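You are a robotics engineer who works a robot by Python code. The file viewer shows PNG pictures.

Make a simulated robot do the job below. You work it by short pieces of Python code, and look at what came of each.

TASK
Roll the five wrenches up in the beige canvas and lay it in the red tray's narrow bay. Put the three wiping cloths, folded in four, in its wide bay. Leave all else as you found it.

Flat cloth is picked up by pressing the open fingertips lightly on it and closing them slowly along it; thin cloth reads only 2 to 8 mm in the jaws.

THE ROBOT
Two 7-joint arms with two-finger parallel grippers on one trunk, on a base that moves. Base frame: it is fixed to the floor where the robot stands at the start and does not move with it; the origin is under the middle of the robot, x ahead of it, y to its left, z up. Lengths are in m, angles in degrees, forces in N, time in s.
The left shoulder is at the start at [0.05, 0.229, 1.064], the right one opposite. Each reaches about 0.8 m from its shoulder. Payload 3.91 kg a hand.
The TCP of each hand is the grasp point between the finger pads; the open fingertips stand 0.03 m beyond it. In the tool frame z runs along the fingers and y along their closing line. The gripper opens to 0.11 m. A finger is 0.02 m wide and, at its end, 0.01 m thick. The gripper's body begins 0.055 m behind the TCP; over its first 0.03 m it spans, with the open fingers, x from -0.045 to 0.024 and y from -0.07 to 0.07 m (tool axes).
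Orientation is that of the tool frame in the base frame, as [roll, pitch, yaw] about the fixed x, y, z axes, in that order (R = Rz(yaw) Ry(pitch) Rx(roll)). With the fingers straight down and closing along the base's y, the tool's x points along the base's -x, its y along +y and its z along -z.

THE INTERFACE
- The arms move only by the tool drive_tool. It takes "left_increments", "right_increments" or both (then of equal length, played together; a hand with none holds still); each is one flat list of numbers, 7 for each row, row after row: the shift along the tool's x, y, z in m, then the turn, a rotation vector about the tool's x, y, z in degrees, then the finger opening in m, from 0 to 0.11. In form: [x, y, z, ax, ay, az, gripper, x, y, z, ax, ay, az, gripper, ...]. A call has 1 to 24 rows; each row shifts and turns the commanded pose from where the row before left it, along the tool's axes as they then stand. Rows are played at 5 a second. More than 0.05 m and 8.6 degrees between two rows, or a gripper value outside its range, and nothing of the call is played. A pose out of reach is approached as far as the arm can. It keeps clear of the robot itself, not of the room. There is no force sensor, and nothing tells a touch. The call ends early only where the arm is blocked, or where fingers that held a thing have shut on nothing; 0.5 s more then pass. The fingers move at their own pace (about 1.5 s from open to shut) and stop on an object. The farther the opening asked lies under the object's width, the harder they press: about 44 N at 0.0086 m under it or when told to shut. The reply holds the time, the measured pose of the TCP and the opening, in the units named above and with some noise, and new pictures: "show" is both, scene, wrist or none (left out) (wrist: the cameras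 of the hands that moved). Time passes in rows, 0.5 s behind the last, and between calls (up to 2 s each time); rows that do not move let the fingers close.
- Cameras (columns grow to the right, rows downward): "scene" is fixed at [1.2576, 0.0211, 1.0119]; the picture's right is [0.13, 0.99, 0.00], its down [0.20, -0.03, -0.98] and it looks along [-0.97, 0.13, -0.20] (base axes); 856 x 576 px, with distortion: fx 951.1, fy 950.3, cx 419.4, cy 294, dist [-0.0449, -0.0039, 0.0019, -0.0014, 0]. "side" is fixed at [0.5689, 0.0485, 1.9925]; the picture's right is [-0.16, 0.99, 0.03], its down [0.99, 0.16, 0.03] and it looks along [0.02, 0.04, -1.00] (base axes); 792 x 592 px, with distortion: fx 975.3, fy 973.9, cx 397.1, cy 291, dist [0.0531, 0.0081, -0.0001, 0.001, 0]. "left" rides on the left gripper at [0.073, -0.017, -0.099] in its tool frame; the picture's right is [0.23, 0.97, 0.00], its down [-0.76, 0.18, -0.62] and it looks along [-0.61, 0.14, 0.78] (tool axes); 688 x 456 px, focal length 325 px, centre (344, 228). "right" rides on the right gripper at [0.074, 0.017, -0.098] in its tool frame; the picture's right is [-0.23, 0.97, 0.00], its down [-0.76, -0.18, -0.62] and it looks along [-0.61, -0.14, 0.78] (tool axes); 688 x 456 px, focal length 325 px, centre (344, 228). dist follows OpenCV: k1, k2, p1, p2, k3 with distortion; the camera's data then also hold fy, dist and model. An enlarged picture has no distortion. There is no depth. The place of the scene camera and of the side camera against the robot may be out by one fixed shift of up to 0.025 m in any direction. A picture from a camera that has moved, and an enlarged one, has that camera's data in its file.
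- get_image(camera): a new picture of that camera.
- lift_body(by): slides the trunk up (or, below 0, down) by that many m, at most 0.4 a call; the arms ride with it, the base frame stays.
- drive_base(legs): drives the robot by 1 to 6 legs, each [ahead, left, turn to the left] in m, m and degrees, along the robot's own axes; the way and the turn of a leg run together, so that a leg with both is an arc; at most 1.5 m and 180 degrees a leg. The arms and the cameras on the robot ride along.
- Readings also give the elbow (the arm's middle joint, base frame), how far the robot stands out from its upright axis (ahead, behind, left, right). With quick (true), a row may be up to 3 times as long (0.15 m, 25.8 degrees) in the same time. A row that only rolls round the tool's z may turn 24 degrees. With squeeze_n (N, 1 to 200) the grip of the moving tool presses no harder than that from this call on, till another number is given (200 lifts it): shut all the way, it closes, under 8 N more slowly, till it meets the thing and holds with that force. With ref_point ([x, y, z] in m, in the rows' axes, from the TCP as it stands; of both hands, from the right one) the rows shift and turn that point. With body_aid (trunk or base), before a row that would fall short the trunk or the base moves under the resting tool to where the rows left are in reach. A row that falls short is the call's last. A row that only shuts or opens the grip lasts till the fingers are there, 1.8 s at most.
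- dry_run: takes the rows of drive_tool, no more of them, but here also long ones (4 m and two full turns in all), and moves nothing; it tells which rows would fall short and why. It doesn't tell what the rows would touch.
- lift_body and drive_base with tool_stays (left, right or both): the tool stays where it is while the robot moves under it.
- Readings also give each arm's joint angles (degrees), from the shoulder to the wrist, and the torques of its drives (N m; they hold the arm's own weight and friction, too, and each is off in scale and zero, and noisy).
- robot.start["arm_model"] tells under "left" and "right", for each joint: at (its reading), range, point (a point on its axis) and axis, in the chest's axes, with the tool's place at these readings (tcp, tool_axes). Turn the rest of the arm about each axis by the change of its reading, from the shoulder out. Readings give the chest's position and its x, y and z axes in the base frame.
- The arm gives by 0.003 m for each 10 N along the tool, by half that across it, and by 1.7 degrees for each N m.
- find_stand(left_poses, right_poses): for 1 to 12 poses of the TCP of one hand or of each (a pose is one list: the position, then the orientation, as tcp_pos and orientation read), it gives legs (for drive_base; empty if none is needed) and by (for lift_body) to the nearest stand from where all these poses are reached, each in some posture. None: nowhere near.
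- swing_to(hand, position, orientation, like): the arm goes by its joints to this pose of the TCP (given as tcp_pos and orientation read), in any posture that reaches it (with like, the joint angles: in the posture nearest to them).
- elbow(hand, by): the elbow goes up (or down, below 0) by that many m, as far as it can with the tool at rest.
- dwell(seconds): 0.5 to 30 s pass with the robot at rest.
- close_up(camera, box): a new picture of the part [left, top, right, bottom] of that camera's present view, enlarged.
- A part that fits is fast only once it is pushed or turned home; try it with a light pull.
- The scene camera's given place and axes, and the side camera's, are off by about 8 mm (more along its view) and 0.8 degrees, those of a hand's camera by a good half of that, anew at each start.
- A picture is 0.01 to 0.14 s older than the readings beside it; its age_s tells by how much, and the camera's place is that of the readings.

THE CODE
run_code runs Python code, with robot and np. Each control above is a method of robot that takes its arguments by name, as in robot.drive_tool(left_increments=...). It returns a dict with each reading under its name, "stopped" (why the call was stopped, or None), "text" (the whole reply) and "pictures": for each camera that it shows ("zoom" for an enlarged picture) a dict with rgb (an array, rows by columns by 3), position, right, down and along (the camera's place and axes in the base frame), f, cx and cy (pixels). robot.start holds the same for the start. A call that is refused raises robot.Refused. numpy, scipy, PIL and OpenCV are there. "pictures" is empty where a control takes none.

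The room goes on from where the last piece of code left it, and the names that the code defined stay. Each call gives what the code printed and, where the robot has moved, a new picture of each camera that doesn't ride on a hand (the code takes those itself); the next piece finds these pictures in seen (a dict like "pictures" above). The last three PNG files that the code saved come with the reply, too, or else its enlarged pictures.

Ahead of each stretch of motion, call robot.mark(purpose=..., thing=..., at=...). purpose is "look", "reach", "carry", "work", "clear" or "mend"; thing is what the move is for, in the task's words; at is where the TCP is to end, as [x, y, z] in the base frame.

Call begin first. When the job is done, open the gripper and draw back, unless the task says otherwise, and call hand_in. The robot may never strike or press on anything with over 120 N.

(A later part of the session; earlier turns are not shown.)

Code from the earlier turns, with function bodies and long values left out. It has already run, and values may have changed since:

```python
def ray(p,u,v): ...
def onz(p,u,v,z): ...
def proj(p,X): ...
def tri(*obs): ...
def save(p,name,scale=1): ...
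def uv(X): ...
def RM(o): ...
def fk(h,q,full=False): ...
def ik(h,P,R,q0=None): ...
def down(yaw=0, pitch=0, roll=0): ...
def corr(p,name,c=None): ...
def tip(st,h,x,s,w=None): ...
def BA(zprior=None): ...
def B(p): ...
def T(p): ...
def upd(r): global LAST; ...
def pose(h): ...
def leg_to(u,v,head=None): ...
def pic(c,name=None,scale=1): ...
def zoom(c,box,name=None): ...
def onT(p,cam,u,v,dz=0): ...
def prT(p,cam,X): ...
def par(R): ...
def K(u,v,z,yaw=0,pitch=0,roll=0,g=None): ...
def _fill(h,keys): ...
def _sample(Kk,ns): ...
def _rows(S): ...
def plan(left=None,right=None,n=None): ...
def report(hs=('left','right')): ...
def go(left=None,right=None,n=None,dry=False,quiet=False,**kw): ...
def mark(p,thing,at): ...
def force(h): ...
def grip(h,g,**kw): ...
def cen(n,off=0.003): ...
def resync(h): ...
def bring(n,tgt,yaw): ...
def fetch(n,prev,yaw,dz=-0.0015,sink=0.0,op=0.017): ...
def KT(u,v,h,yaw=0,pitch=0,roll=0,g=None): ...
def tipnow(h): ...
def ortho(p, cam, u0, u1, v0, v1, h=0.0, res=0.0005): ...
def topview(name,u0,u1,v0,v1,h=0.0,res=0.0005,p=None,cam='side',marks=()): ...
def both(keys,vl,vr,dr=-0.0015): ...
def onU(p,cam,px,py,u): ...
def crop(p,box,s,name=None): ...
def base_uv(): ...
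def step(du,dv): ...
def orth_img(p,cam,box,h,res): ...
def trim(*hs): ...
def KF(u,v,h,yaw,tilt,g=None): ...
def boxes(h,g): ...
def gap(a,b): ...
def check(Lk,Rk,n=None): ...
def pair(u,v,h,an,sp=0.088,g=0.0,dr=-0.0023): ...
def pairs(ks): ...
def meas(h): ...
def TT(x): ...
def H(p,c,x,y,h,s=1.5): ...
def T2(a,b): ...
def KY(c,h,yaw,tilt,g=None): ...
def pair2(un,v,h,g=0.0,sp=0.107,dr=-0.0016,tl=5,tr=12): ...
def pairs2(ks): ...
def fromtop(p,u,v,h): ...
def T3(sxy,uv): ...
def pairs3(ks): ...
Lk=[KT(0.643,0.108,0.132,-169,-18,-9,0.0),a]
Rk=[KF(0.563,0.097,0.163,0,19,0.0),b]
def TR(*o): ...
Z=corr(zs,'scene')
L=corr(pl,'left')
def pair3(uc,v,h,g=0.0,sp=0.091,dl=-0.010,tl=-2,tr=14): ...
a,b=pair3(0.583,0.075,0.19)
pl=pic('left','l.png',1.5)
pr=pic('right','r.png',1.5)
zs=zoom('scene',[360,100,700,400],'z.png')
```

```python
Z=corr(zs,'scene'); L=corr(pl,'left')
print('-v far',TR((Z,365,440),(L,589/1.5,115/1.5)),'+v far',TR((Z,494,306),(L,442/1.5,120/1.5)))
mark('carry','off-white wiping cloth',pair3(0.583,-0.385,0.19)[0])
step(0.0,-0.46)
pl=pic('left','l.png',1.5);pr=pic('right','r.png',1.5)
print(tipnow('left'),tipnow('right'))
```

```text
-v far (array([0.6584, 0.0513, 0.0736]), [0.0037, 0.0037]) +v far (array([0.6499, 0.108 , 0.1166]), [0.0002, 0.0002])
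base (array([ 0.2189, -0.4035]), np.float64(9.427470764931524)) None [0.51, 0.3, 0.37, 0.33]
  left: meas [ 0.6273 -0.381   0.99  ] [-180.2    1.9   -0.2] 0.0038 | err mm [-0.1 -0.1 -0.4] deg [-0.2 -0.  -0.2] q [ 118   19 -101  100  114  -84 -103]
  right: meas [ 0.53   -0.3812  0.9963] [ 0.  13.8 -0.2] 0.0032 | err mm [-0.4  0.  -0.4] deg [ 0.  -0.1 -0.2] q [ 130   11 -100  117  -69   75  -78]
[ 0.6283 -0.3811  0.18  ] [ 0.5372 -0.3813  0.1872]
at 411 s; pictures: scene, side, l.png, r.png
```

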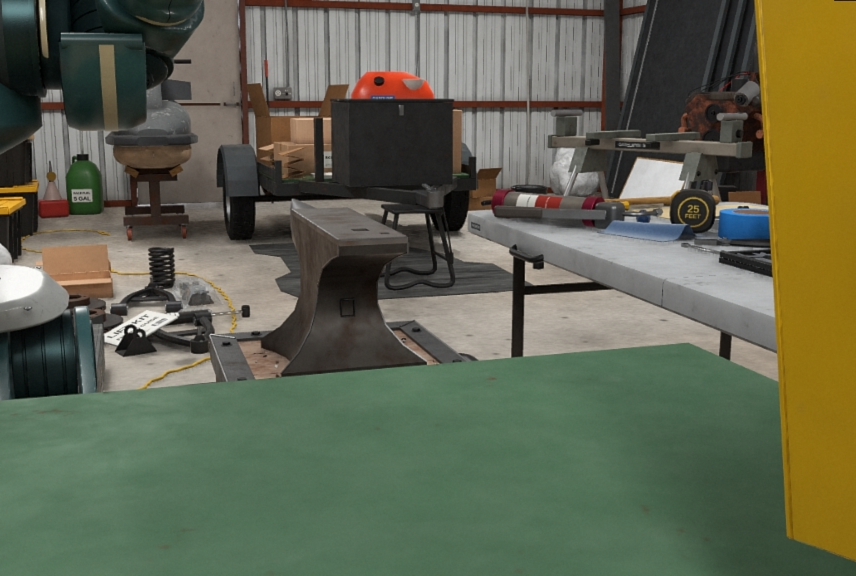

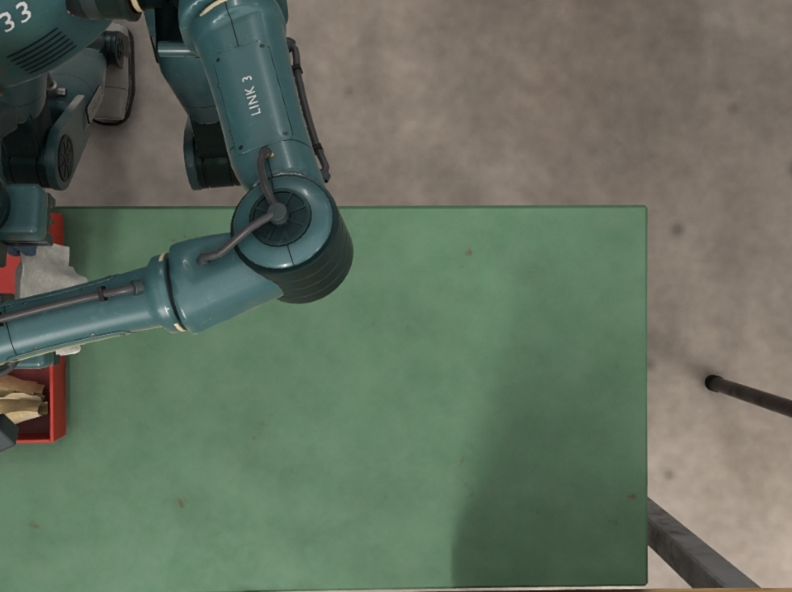

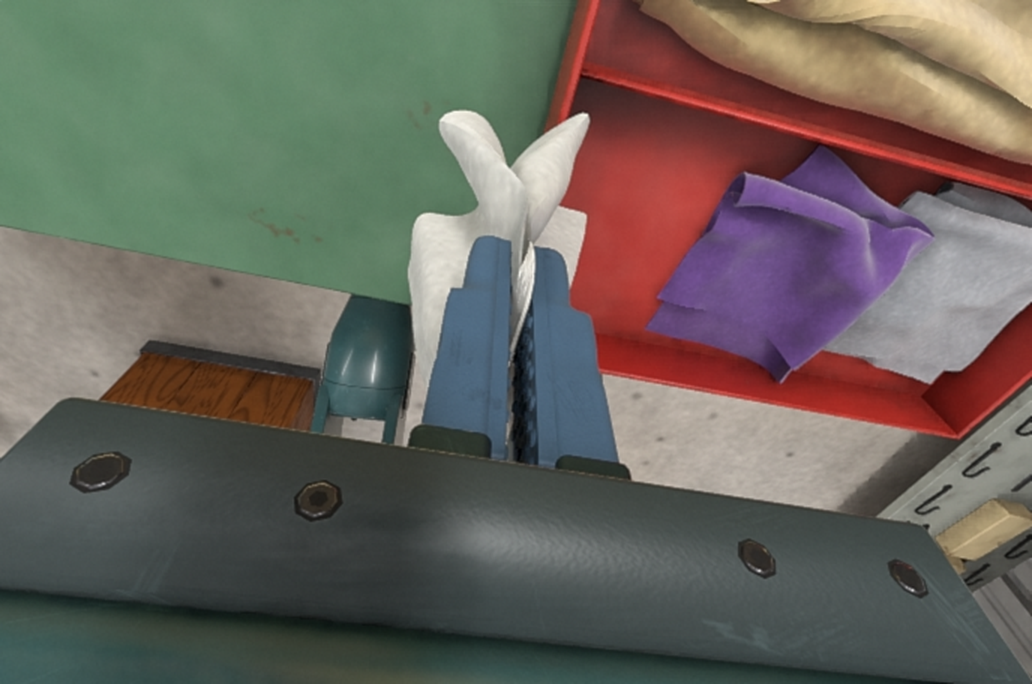

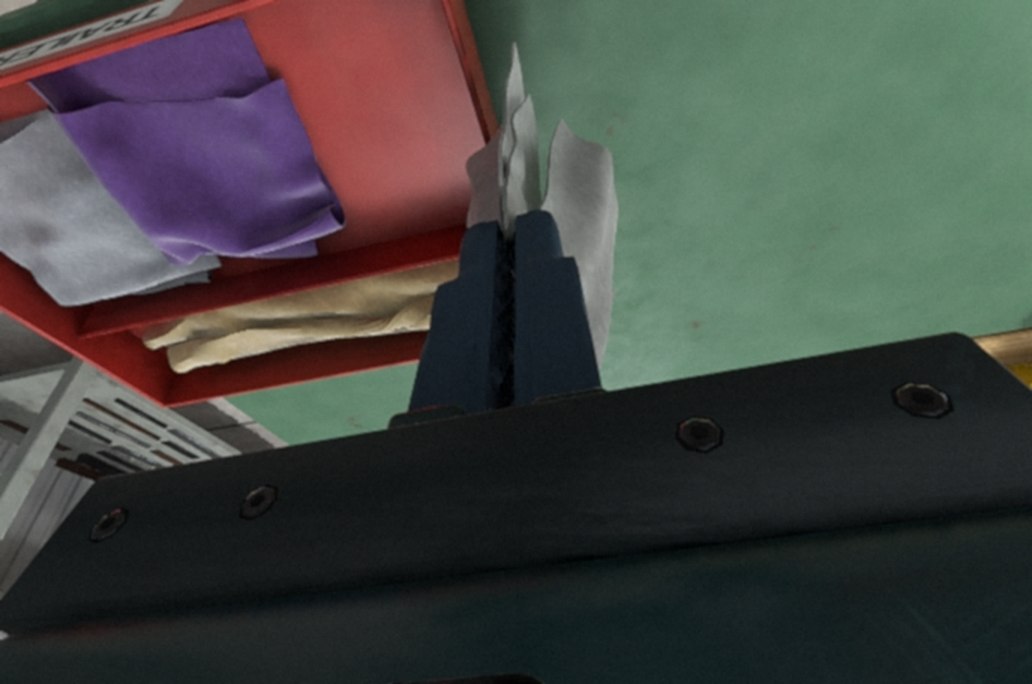

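```python
print('rim',H(pl,'left',582,75,0.043),H(pr,'right',470,50,0.051),H(pr,'right',490,130,0.051))
UB=0.578
Lk,Rk=pairs3([(UB,-0.372,0.145),(UB,-0.42,0.105),(UB,-0.48,0.07),(UB,-0.535,0.04)])
check(Lk,Rk,[3,4,4,5])
mark('carry','off-white wiping cloth',Lk[-1])
go(Lk,Rk,n=[3,4,4,5])
pl=pic('left','l.png',1.5);pr=pic('right','r.png',1.5)
zs=zoom('side',[0,200,140,450],'z.png')
```

```text
rim [ 0.6677 -0.4052  0.8205] [ 0.5362 -0.3953  0.8285] [ 0.5765 -0.3968  0.8285]
hand gap mm [19, 19, 19, 19, 19, 19, 19, 19, 19, 19, 19, 19, 19, 19, 19, 19, 19]
[3, 4, 4, 5] every row is in reach
rows [3, 4, 4, 5] t 415.0 wall 21.3 chest z 1.0644
  left: meas [ 0.6218 -0.5355  0.8396] [-180.3    1.9   -0.3] 0.0038 | err mm [-0.6 -0.5 -0.4] deg [-0.3 -0.1 -0.3] q [ 101  -11 -108   77  103  -72  -96]
  right: meas [ 0.5242 -0.5352  0.847 ] [ 0.1 13.8 -0.3] 0.0032 | err mm [-1.1 -0.2  0.2] deg [ 0.1 -0.2 -0.3] q [ 122   32 -129  142 -104   61  -71]
at 415 s; pictures: scene, side, l.png, r.png, z.png
```

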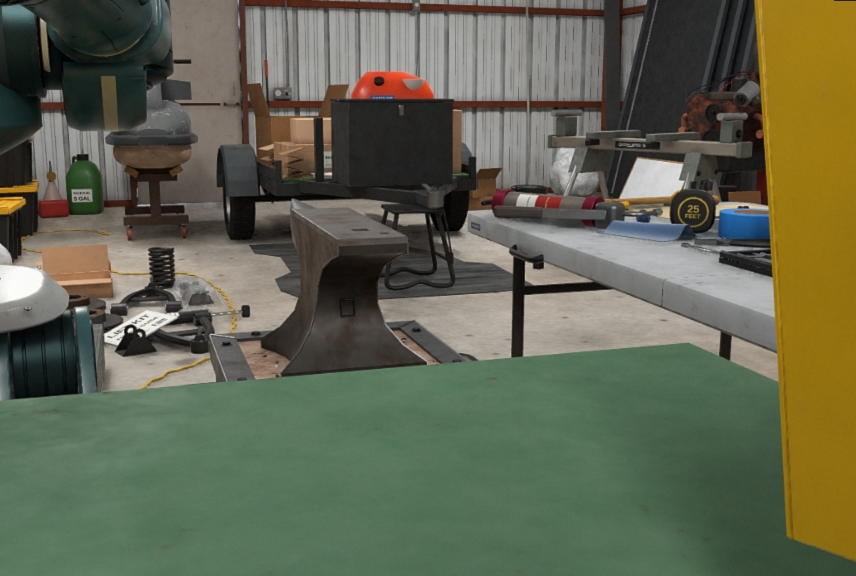

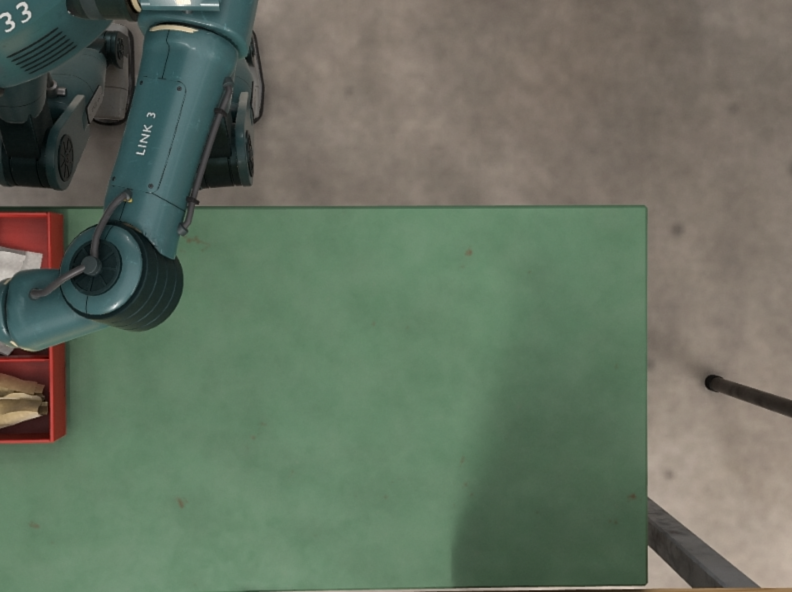

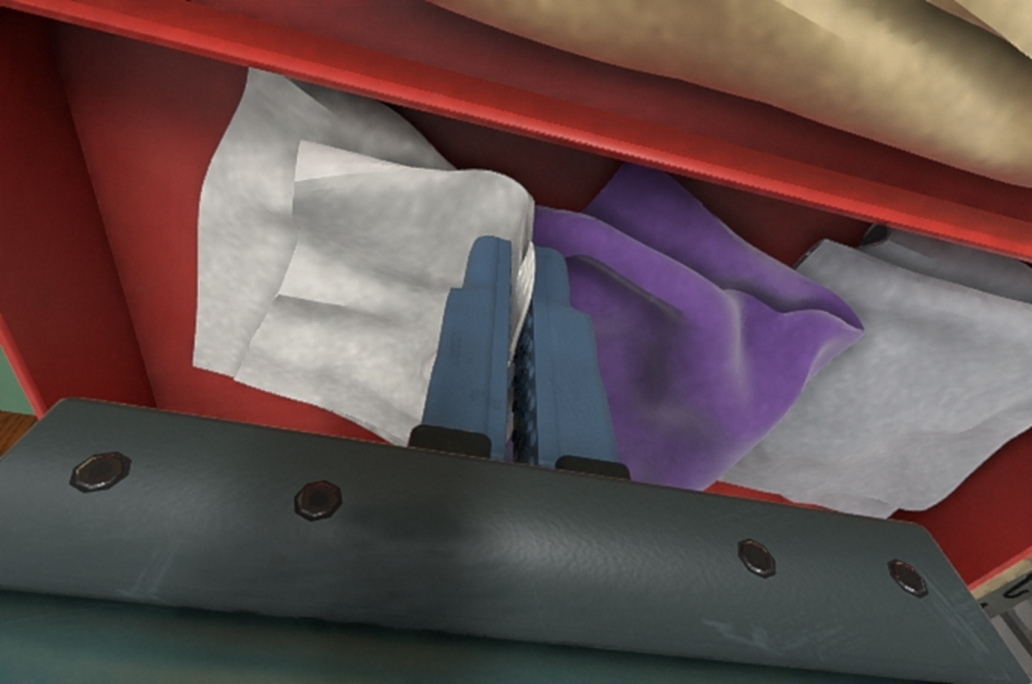

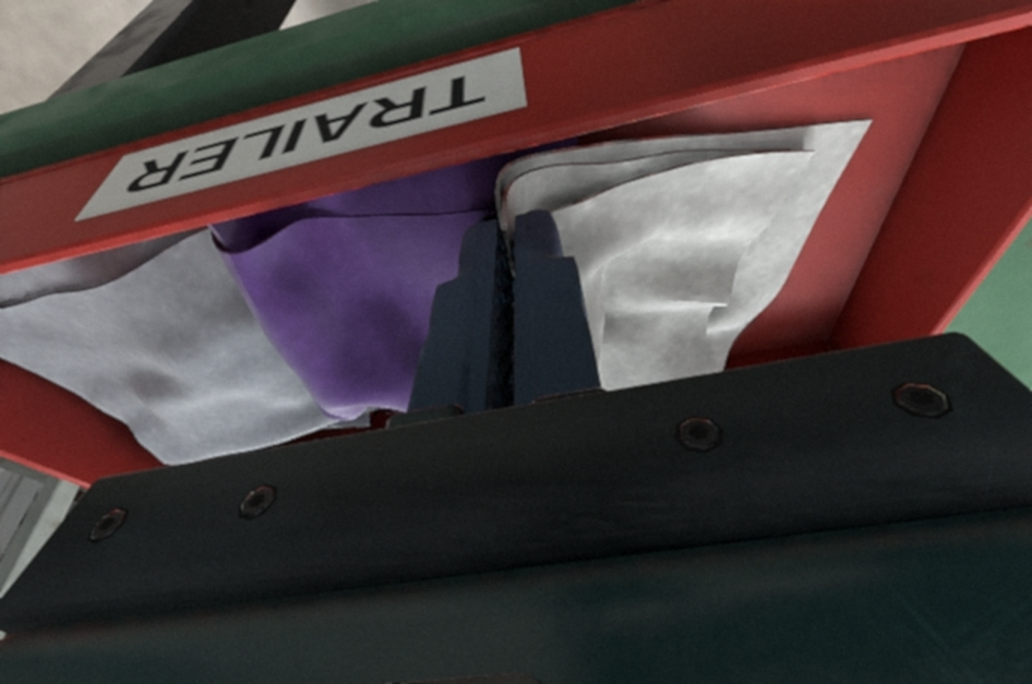

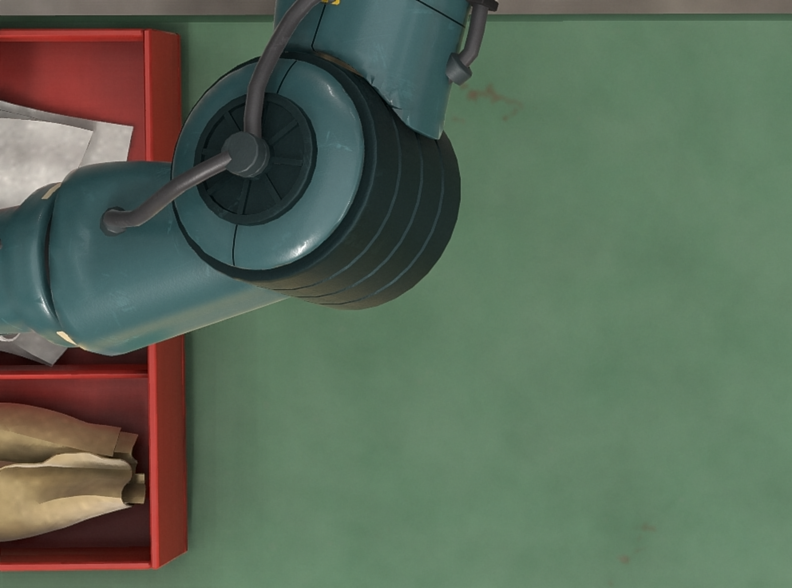

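```python
zL=down(-180,2,26)[:,2]; zR=down(0,14,14)[:,2]
tl_=np.array([0.6235,-0.531,0.021]); tr_=np.array([0.5325,-0.531,0.022])
Lk=[KT(*tl_,-180,2,26,0.0),KT(*tl_,-180,2,26,0.016),KT(*(tl_-0.05*zL),-180,2,26,0.02),KT(0.655,-0.55,0.125,-180,-6,8,0.03)]
Rk=[KT(*tr_,0,14,14,0.0),KT(*tr_,0,14,14,0.016),KT(*(tr_-0.045*zR+[0.004,0,0]),0,14,14,0.02),KT(0.525,-0.55,0.125,0,10,4,0.03)]
check(Lk,Rk,[4,3,3,4])
```

```text
hand gap mm [19, 19, 19, 18, 18, 18, 18, 18, 20, 22, 23, 31, 44, 57, 64]
[4, 3, 3, 4] left hand would fall short: row 4, 8, 9, 10 (row 4: joint 2 at its end (1 is at the shoulder); short by 0.003 m and 4.0 degrees; another posture of the arm reaches the last pose; with body_aid the robot looks for a place from which the rows are in reach)
right hand would fall short: row 8, 9, 10 (row 8: joint 4 at its end (1 is at the shoulder); short by 0.01 m and 0.0 degrees; another posture of the arm reaches the last pose; with body_aid the robot looks for a place from which the rows are in reach)
at 415 s; pictures: scene, side
```

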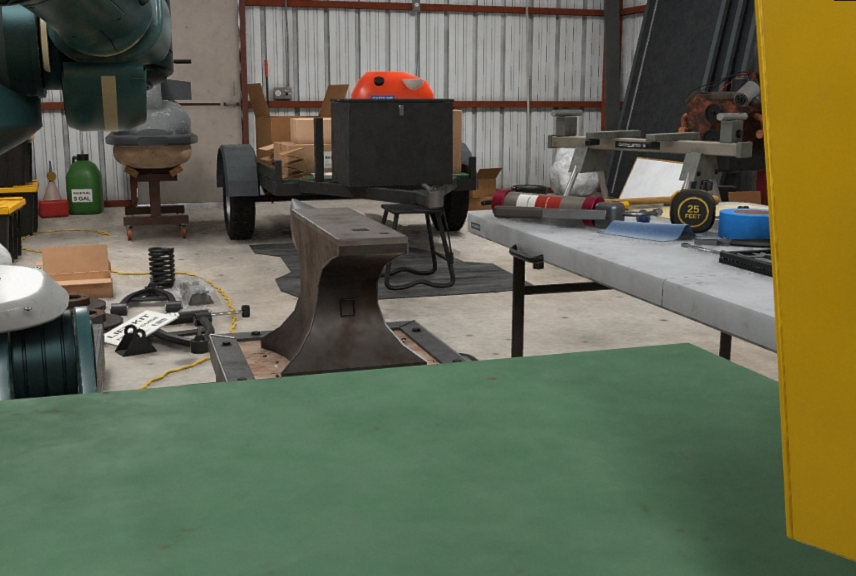

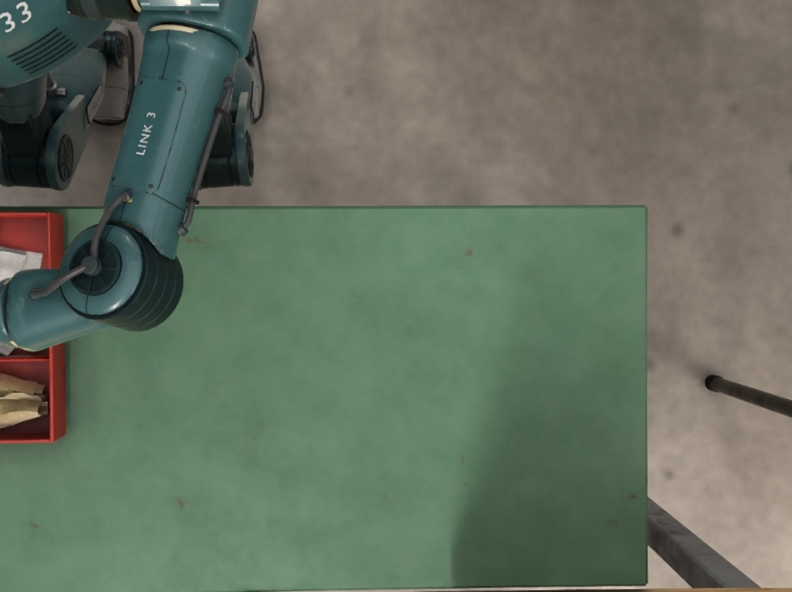

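```python
Lk=[KT(*tl_,-180,2,13,0.0),KT(*tl_,-180,2,13,0.018),KT(0.6245,-0.548,0.052,-180,2,10,0.022),KT(0.655,-0.55,0.125,-180,-6,3,0.03)]
Rk=[KT(*tr_,0,14,5,0.0),KT(*tr_,0,14,5,0.016),KT(0.533,-0.538,0.055,0,13,3,0.02),KT(0.53,-0.54,0.125,0,8,0,0.03)]
check(Lk,Rk,[4,3,3,4])
```

```text
hand gap mm [19, 19, 19, 19, 19, 19, 19, 19, 19, 19, 18, 26, 38, 49, 57]
[4, 3, 3, 4] every row is in reach
at 415 s; pictures: scene, side
```

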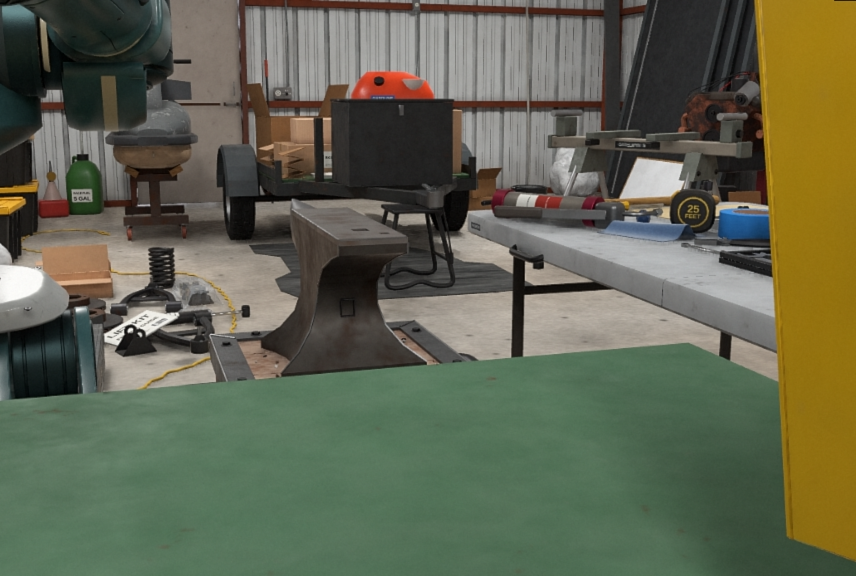

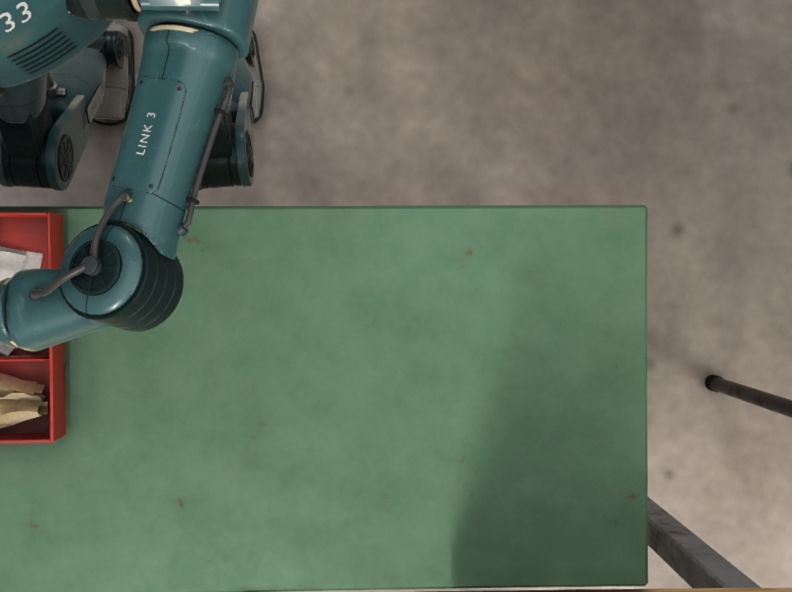

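```python
mark('clear','off-white wiping cloth',Lk[-1])
go(Lk,Rk,n=[4,3,3,4])
pl=pic('left','l.png',1.5);pr=pic('right','r.png',1.5)
zl=zoom('left',[100,20,560,300],'zl.png')
```

```text
rows [4, 3, 3, 4] t 419.0 wall 17.7 chest z 1.0654
  left: meas [ 0.658  -0.552   0.9351] [-180.2   -6.1    2.6] 0.0308 | err mm [-0.1 -0.4  0.3] deg [-0.2 -0.1 -0.4] q [ 104  -18 -100   52  114  -92 -112]
  right: meas [ 0.5262 -0.5402  0.9347] [ 0.2  7.9 -0.1] 0.0308 | err mm [ 0.4 -0.2 -0. ] deg [ 0.2 -0.1 -0.1] q [ 131   41 -118  138  -76   69  -91]
at 419 s; pictures: scene, side, l.png, r.png, zl.png
```

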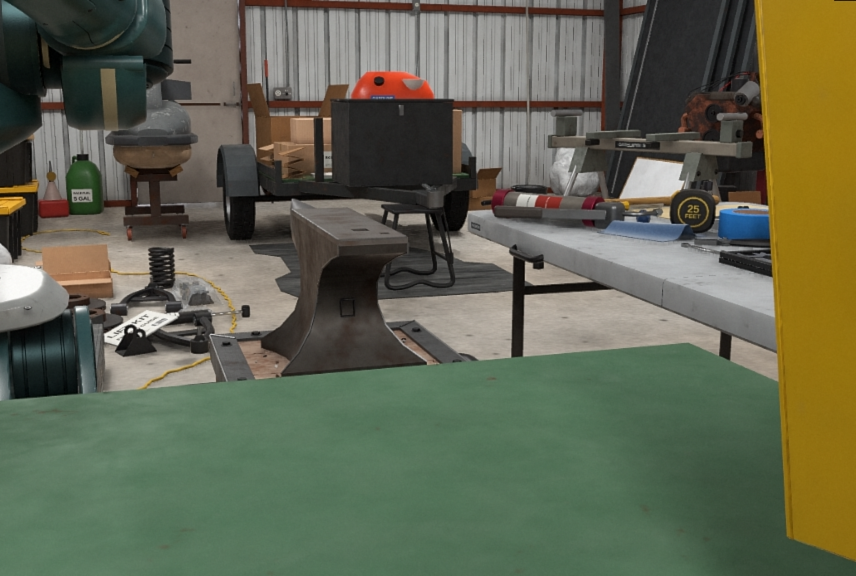

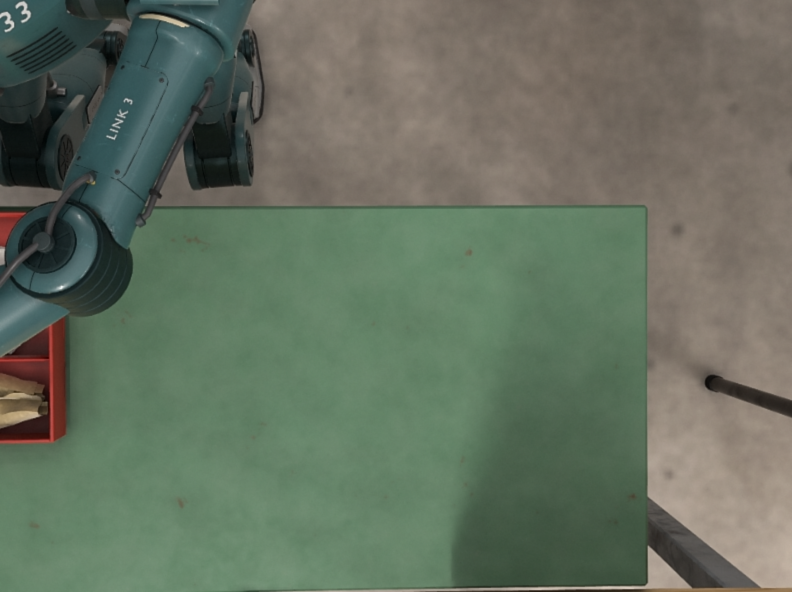

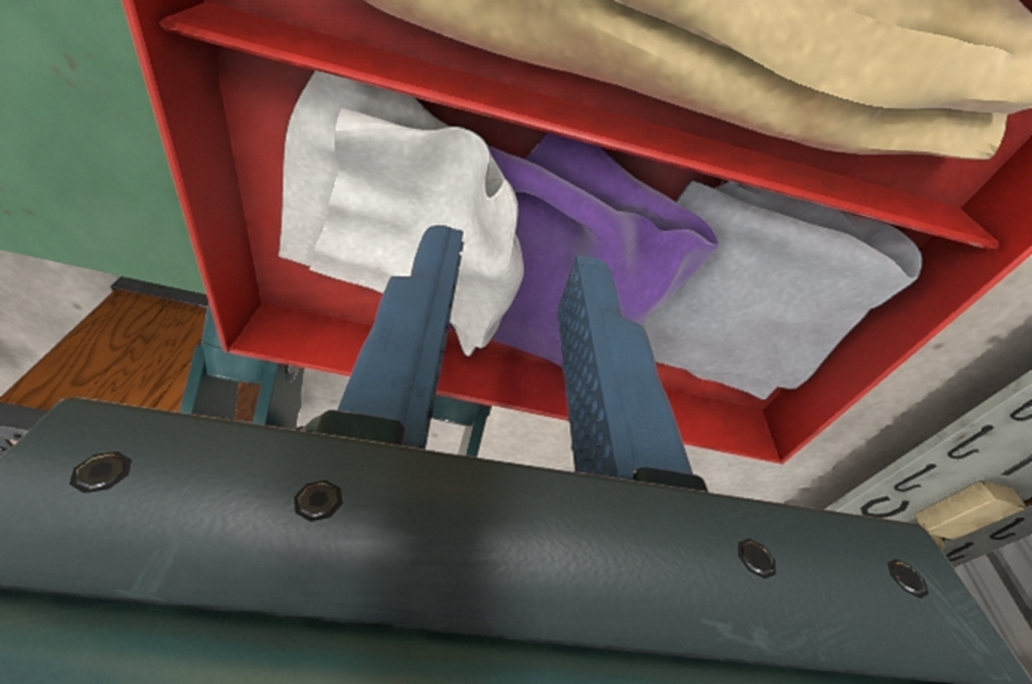

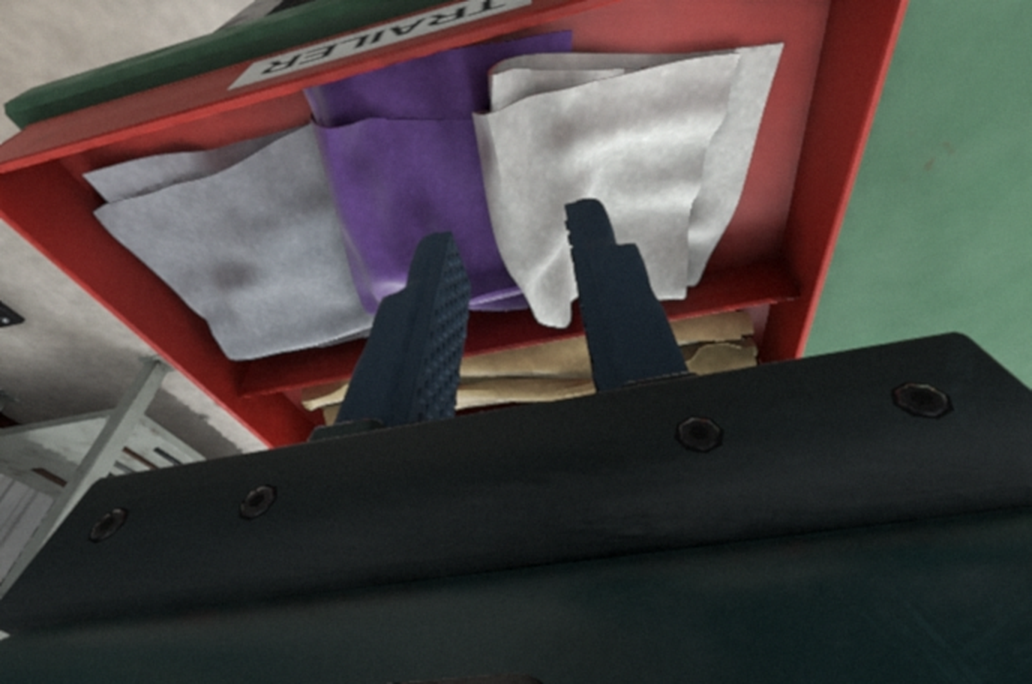

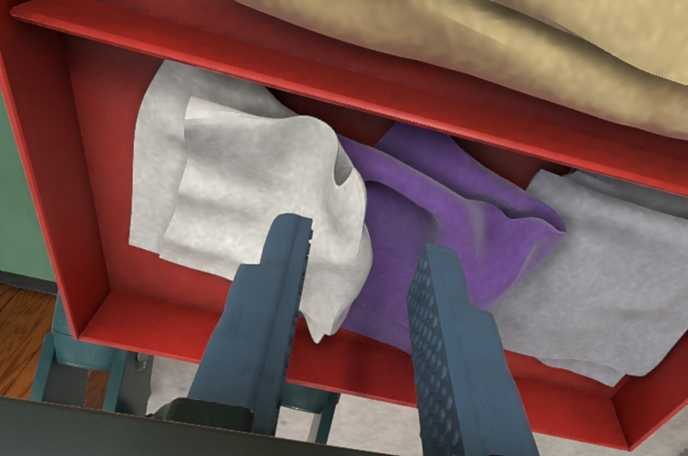

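```python
L=corr(pl,'left'); Rr=corr(pr,'right')
def T2(a,b): 
    X,e=tri((L,a[0]/1.5,a[1]/1.5),(Rr,b[0]/1.5,b[1]/1.5)); return np.round(TT(X),4),e
print('white spine far',T2((492,175),(558,326)),T2((497,195),(555,326)))
print('white top far corner',T2((338,110),(685,298)))
print('white top near corner',T2((311,269),(740,54)))
print('white low near corner',T2((280,257),(784,43)))
print('white spine near',T2((470,354),(490,70)),T2((470,354),(473,113)))
print('purple far spine',T2((716,243),(368,312)))
print('grey near spine',T2((765,398),(84,176)))
zr=zoom('right',[290,10,550,240],'zr.png')
zl=zoom('left',[170,30,420,250],'zl.png')
```

```text
white spine far (array([ 0.6452, -0.5379,  0.0495]), [0.0022, 0.0022]) (array([ 0.6396, -0.5404,  0.0545]), [0.0009, 0.0009])
white top far corner (array([ 0.6515, -0.4676,  0.0394]), [0.0011, 0.0011])
white top near corner (array([ 0.5389, -0.4384,  0.0089]), [0.0013, 0.0013])
white low near corner (array([ 0.5402, -0.4187,  0.0058]), [0.0014, 0.0014])
white spine near (array([ 0.5136, -0.5443,  0.0268]), [0.0003, 0.0003]) (array([ 0.5243, -0.5492,  0.0381]), [0.005, 0.005])
purple far spine (array([ 0.6274, -0.6528,  0.0251]), [0.0002, 0.0002])
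grey near spine (array([ 0.5163, -0.7533,  0.0129]), [0.0003, 0.0003])
at 419 s; pictures: zr.png, zl.png
```

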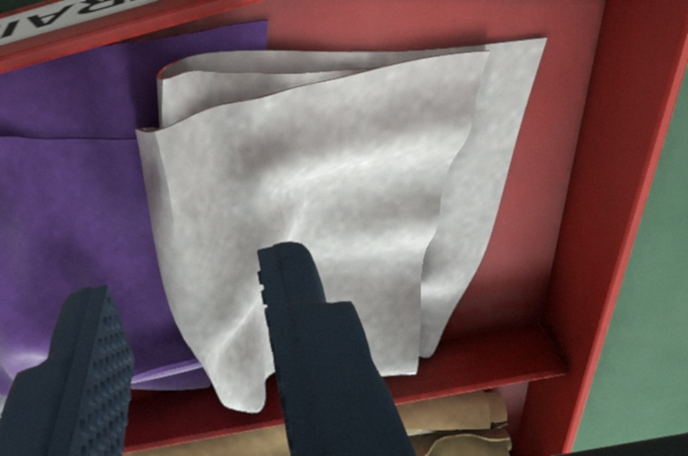

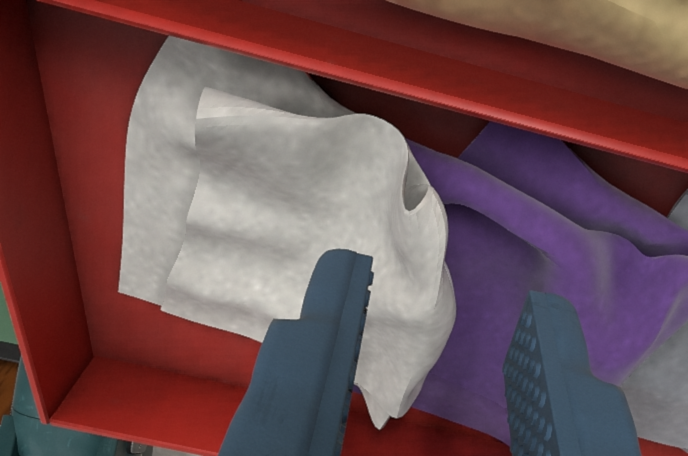

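```python
trim()
Lk=[KT(0.638,-0.503,0.066,-180,-3,0,0.045),KT(0.636,-0.512,0.04,-180,-1,0,0.06),KT(0.636,-0.516,0.016,-180,0,0,0.068)]
Rk=[KT(0.538,-0.532,0.07,0,12,0,0.022),KT(0.54,-0.532,0.04,0,12,0,0.022),KT(0.54,-0.532,0.013,0,12,0,0.022)]
check(Lk,Rk,[4,3,4])
mark('work','off-white wiping cloth',Lk[-1])
go(Lk,Rk,n=[4,3,4])
pl=pic('left','l.png',1.5);pr=pic('right','r.png',1.5)
```

```text
hand gap mm [56, 52, 46, 39, 34, 31, 28, 26, 26, 25, 25, 25]
[4, 3, 4] every row is in reach
rows [4, 3, 4] t 422.1 wall 13.2 chest z 1.0639
  left: meas [ 0.636  -0.5153  0.8263] [-180.   -0.    0.] 0.0675 | err mm [-0.   0.7  0.3] deg [ 0. -0.  0.] q [  98   -8 -108   77  102  -73  -99]
  right: meas [ 0.5325 -0.5321  0.8226] [-0.3 12.1 -0.4] 0.022 | err mm [-1.3 -0.1  0.3] deg [-0.3  0.1 -0.4] q [ 116   32 -129  139 -107   61  -72]
at 422 s; pictures: scene, side, l.png, r.png
```

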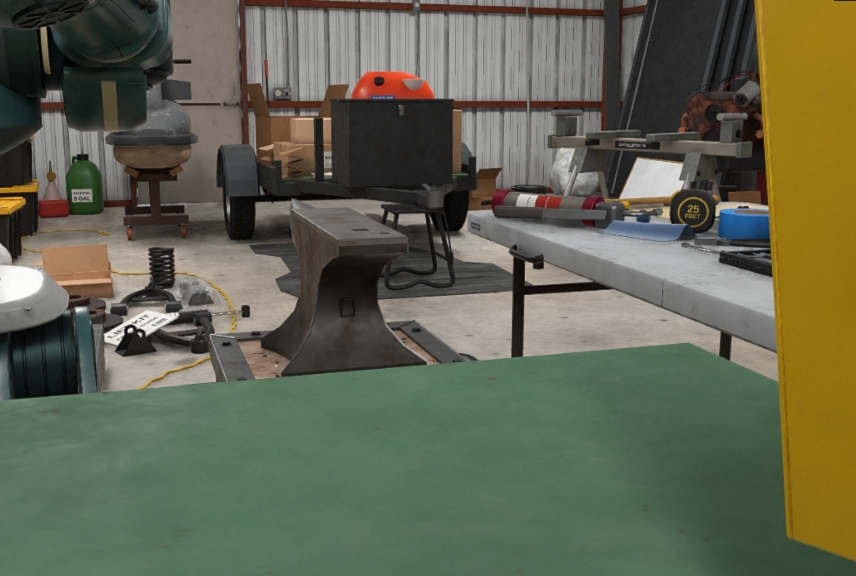

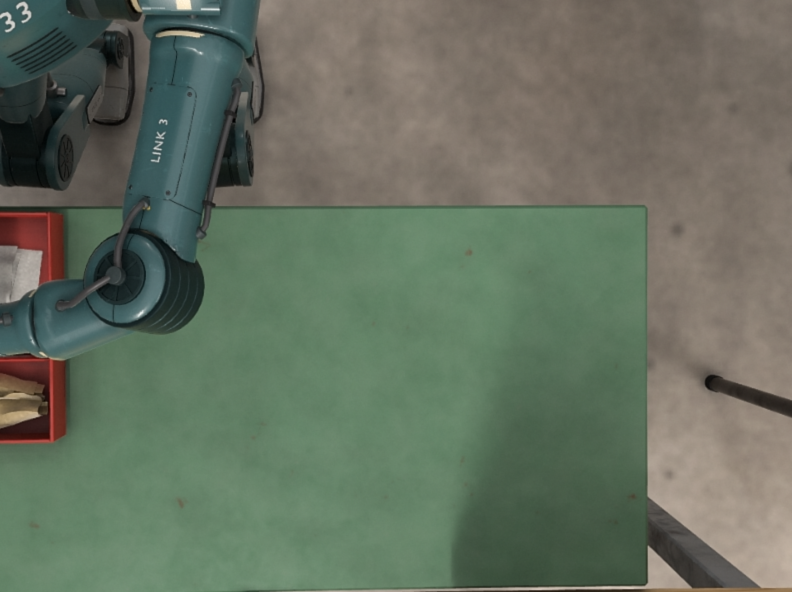

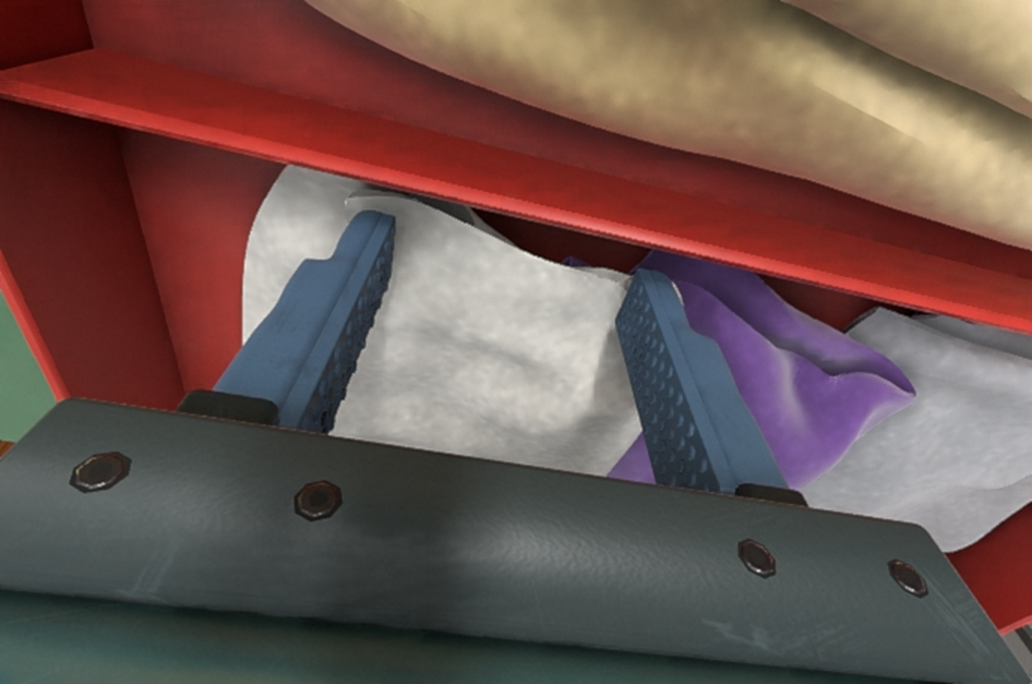

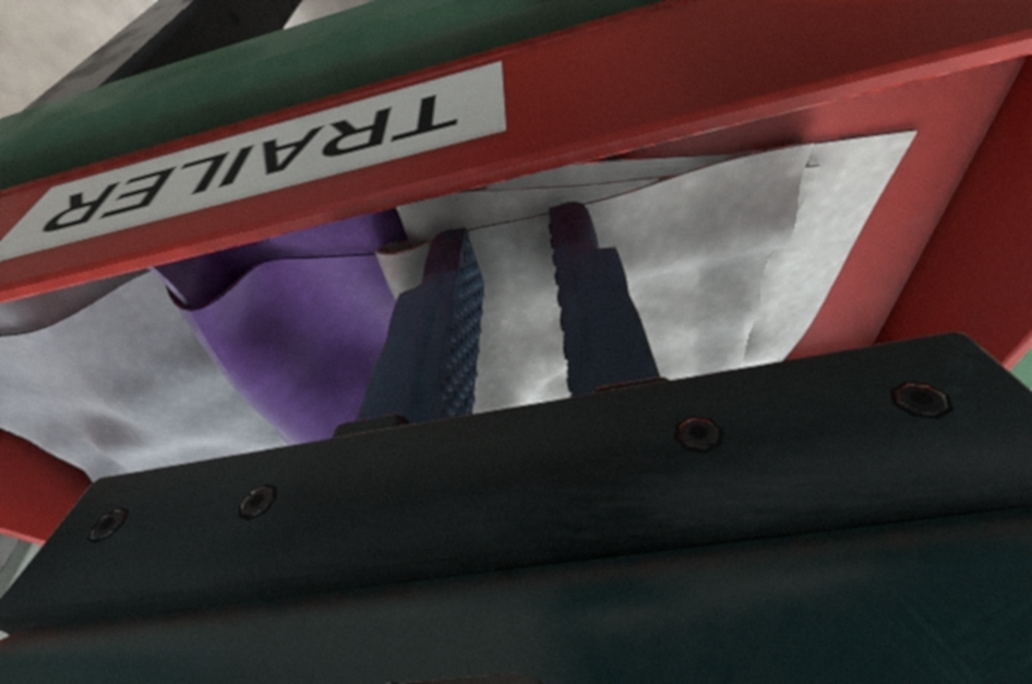

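```python
Lk=[KT(0.636,-0.516,0.055,-180,0,0,0.068),KT(0.675,-0.50,0.16,-180,-6,-3,0.068)]
Rk=[KT(0.54,-0.532,0.055,0,12,0,0.022),KT(0.535,-0.575,0.16,0,6,0,0.06)]
check(Lk,Rk,[3,4])
mark('clear','off-white wiping cloth',Lk[-1])
go(Lk,Rk,n=[3,4])
pl=pic('left','l.png',1.5);pr=pic('right','r.png',1.5)
zl=zoom('left',[160,40,640,300],'zl.png')
```

```text
hand gap mm [25, 25, 25, 25, 33, 47, 66, 79]
[3, 4] every row is in reach
rows [3, 4] t 424.1 wall 13.0 chest z 1.0642
  left: meas [ 0.6771 -0.4983  0.9702] [-180.    -5.9   -2.8] 0.0675 | err mm [-1.   0.1  0.4] deg [0.  0.1 0.2] q [ 107   -5  -97   64  116  -90 -113]
  right: meas [ 0.5307 -0.5753  0.97  ] [-0.3  6.  -0. ] 0.0595 | err mm [-1.1 -0.3  0.2] deg [-0.3 -0.  -0. ] q [ 137   50 -117  136  -68   76 -102]
at 424 s; pictures: scene, side, l.png, r.png, zl.png
```

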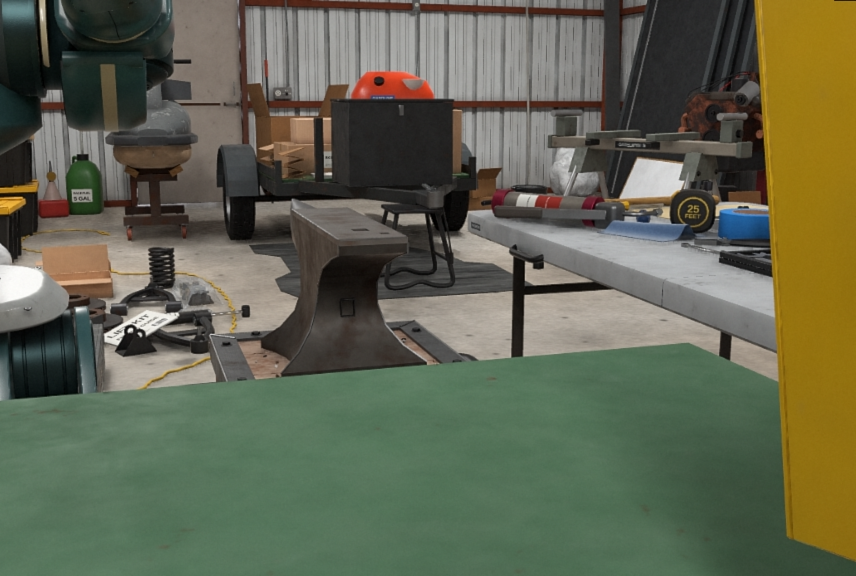

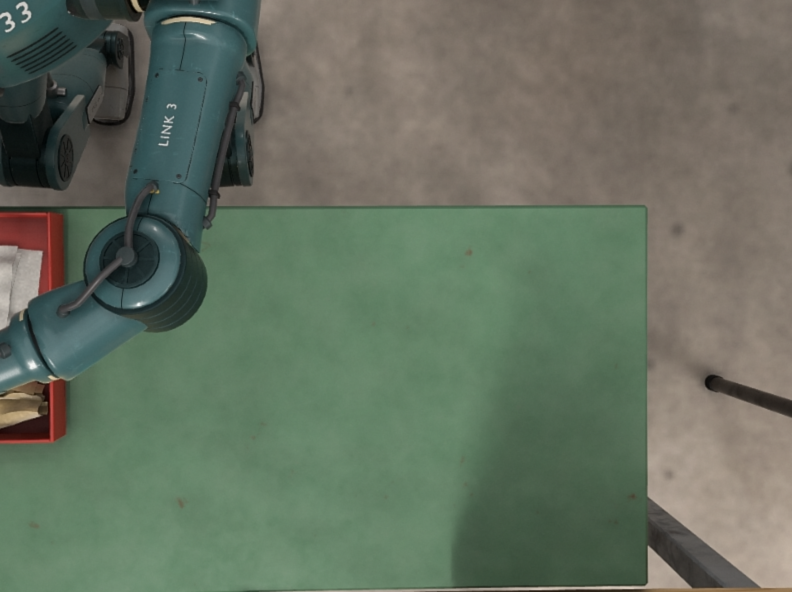

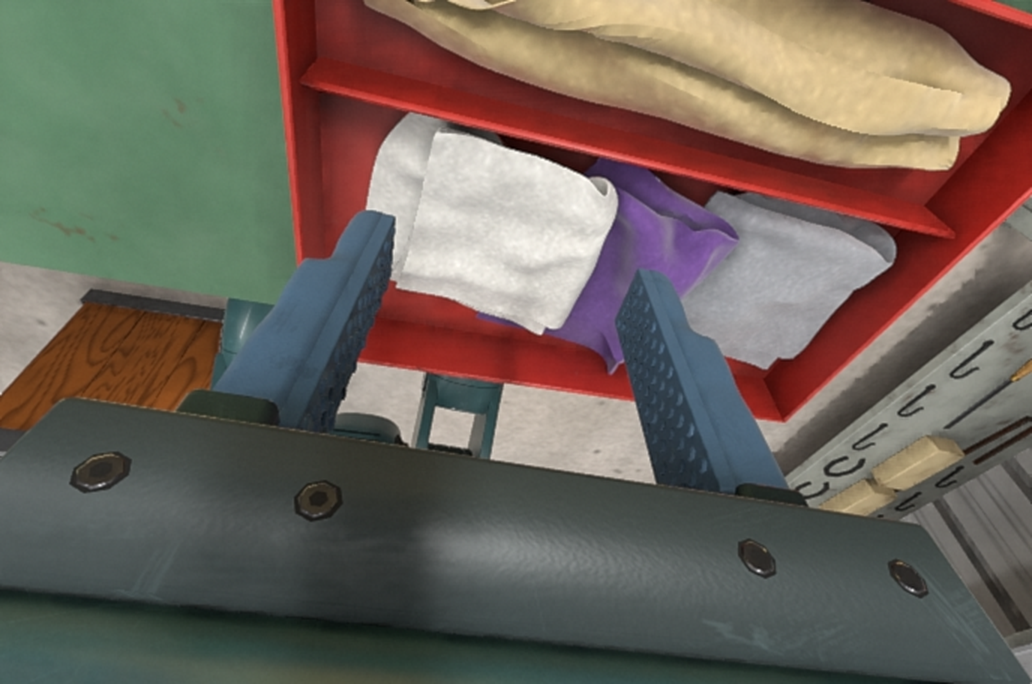

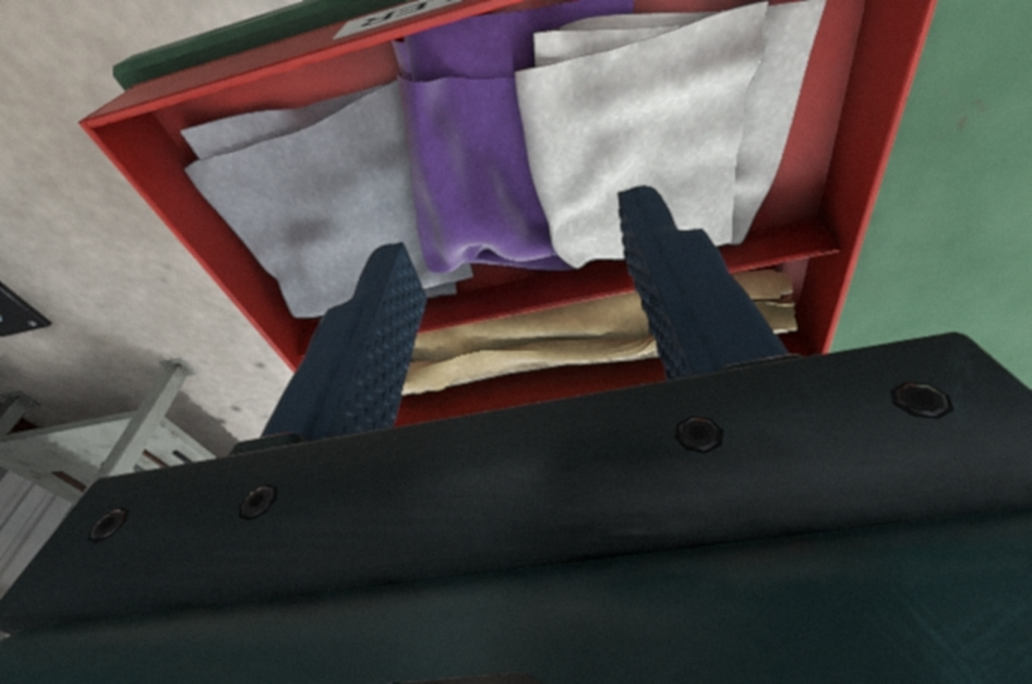

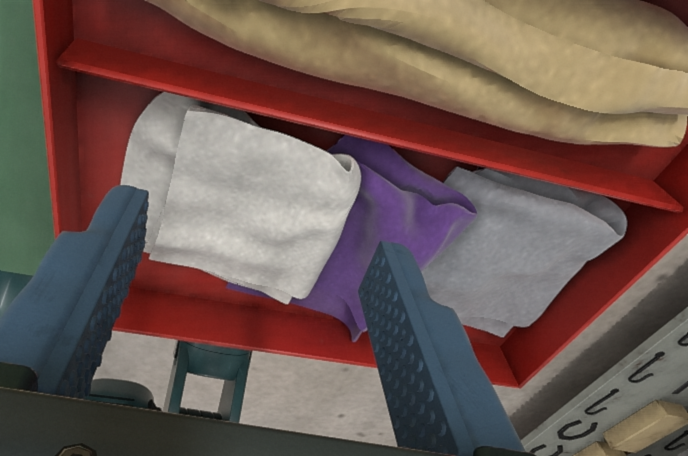

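```python
L=corr(pl,'left'); Rr=corr(pr,'right')
print('white spine far',T2((612,188),(578,268)))
print('white top far corner',T2((437,132),(732,243)))
print('white top near corner',T2((396,287),(768,2)))
print('white spine near',T2((543,334),(534,33)),T2((558,330),(515,71)))
print('purple far spine',T2((738,240),(432,272)))
print('purple near spine',T2((612,373),(393,41)))
print('rim',H(pl,'left',780,420,0.051),H(pr,'right',80,122,0.051),'div end',H(pl,'left',304,82,0.043),H(pr,'right',836,251,0.043))
zr=zoom('right',[100,0,570,290],'zr.png')
zl=zoom('left',[200,0,688,200],'zl.png')
```

```text
white spine far (array([ 0.6471, -0.5601,  0.032 ]), [0.0019, 0.0019])
white top far corner (array([ 0.6542, -0.4641,  0.0292]), [0.0017, 0.0017])
white top near corner (array([ 0.533 , -0.449 ,  0.0086]), [0.0016, 0.0016])
white spine near (array([ 0.5172, -0.5596,  0.0147]), [0.0015, 0.0015]) (array([ 0.5287, -0.5698,  0.02  ]), [0.0009, 0.0009])
purple far spine (array([ 0.6299, -0.6516,  0.0259]), [0.0006, 0.0006])
purple near spine (array([ 0.5009, -0.6209,  0.0283]), [0.0003, 0.0003])
rim [ 0.4993 -0.7604  0.8285] [ 0.4924 -0.7658  0.8285] div end [ 0.669  -0.4066  0.8205] [ 0.6652 -0.4058  0.8205]
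at 424 s; pictures: zr.png, zl.png
```

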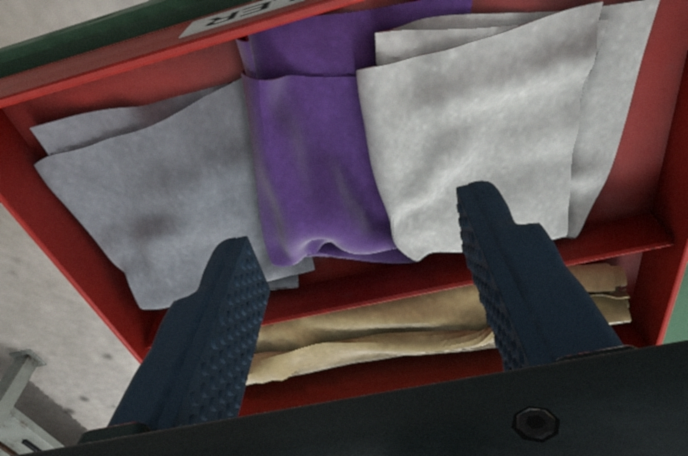

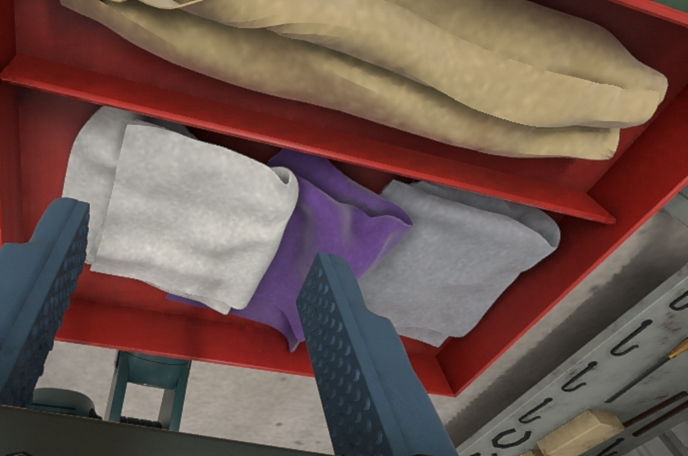

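```python
Lk=[KT(0.64,-0.25,0.24,-160,-4,-6,0.09)]
Rk=[KT(0.56,-0.66,0.27,0,8,4,0.09)]
check(Lk,Rk,[8])
mark('clear','red tray',Lk[-1])
go(Lk,Rk,n=[8])
pr=pic('right','r.png',1.5)
pl=pic('left','l.png',1.5)
zs=zoom('side',[0,195,200,455],'z.png')
```

```text
hand gap mm [79, 84, 96, 114, 147, 190, 234, 272, 296]
[8] every row is in reach
rows [8] t 426.3 wall 1.9 chest z 1.0652
  left: meas [ 0.6416 -0.2475  1.0511] [-160.2   -3.7   -5.8] 0.0896 | err mm [-0.5 -0.6  1.3] deg [-0.2  0.3  0.2] q [ 119   41  -96   99  120  -96 -100]
  right: meas [ 0.5543 -0.6622  1.0796] [-0.1  8.2  3.8] 0.0896 | err mm [-1.5 -0.1 -0. ] deg [-0.1  0.2 -0.2] q [ 148   65 -113  122  -59   96 -125]
at 426 s; pictures: scene, side, r.png, l.png, z.png
```

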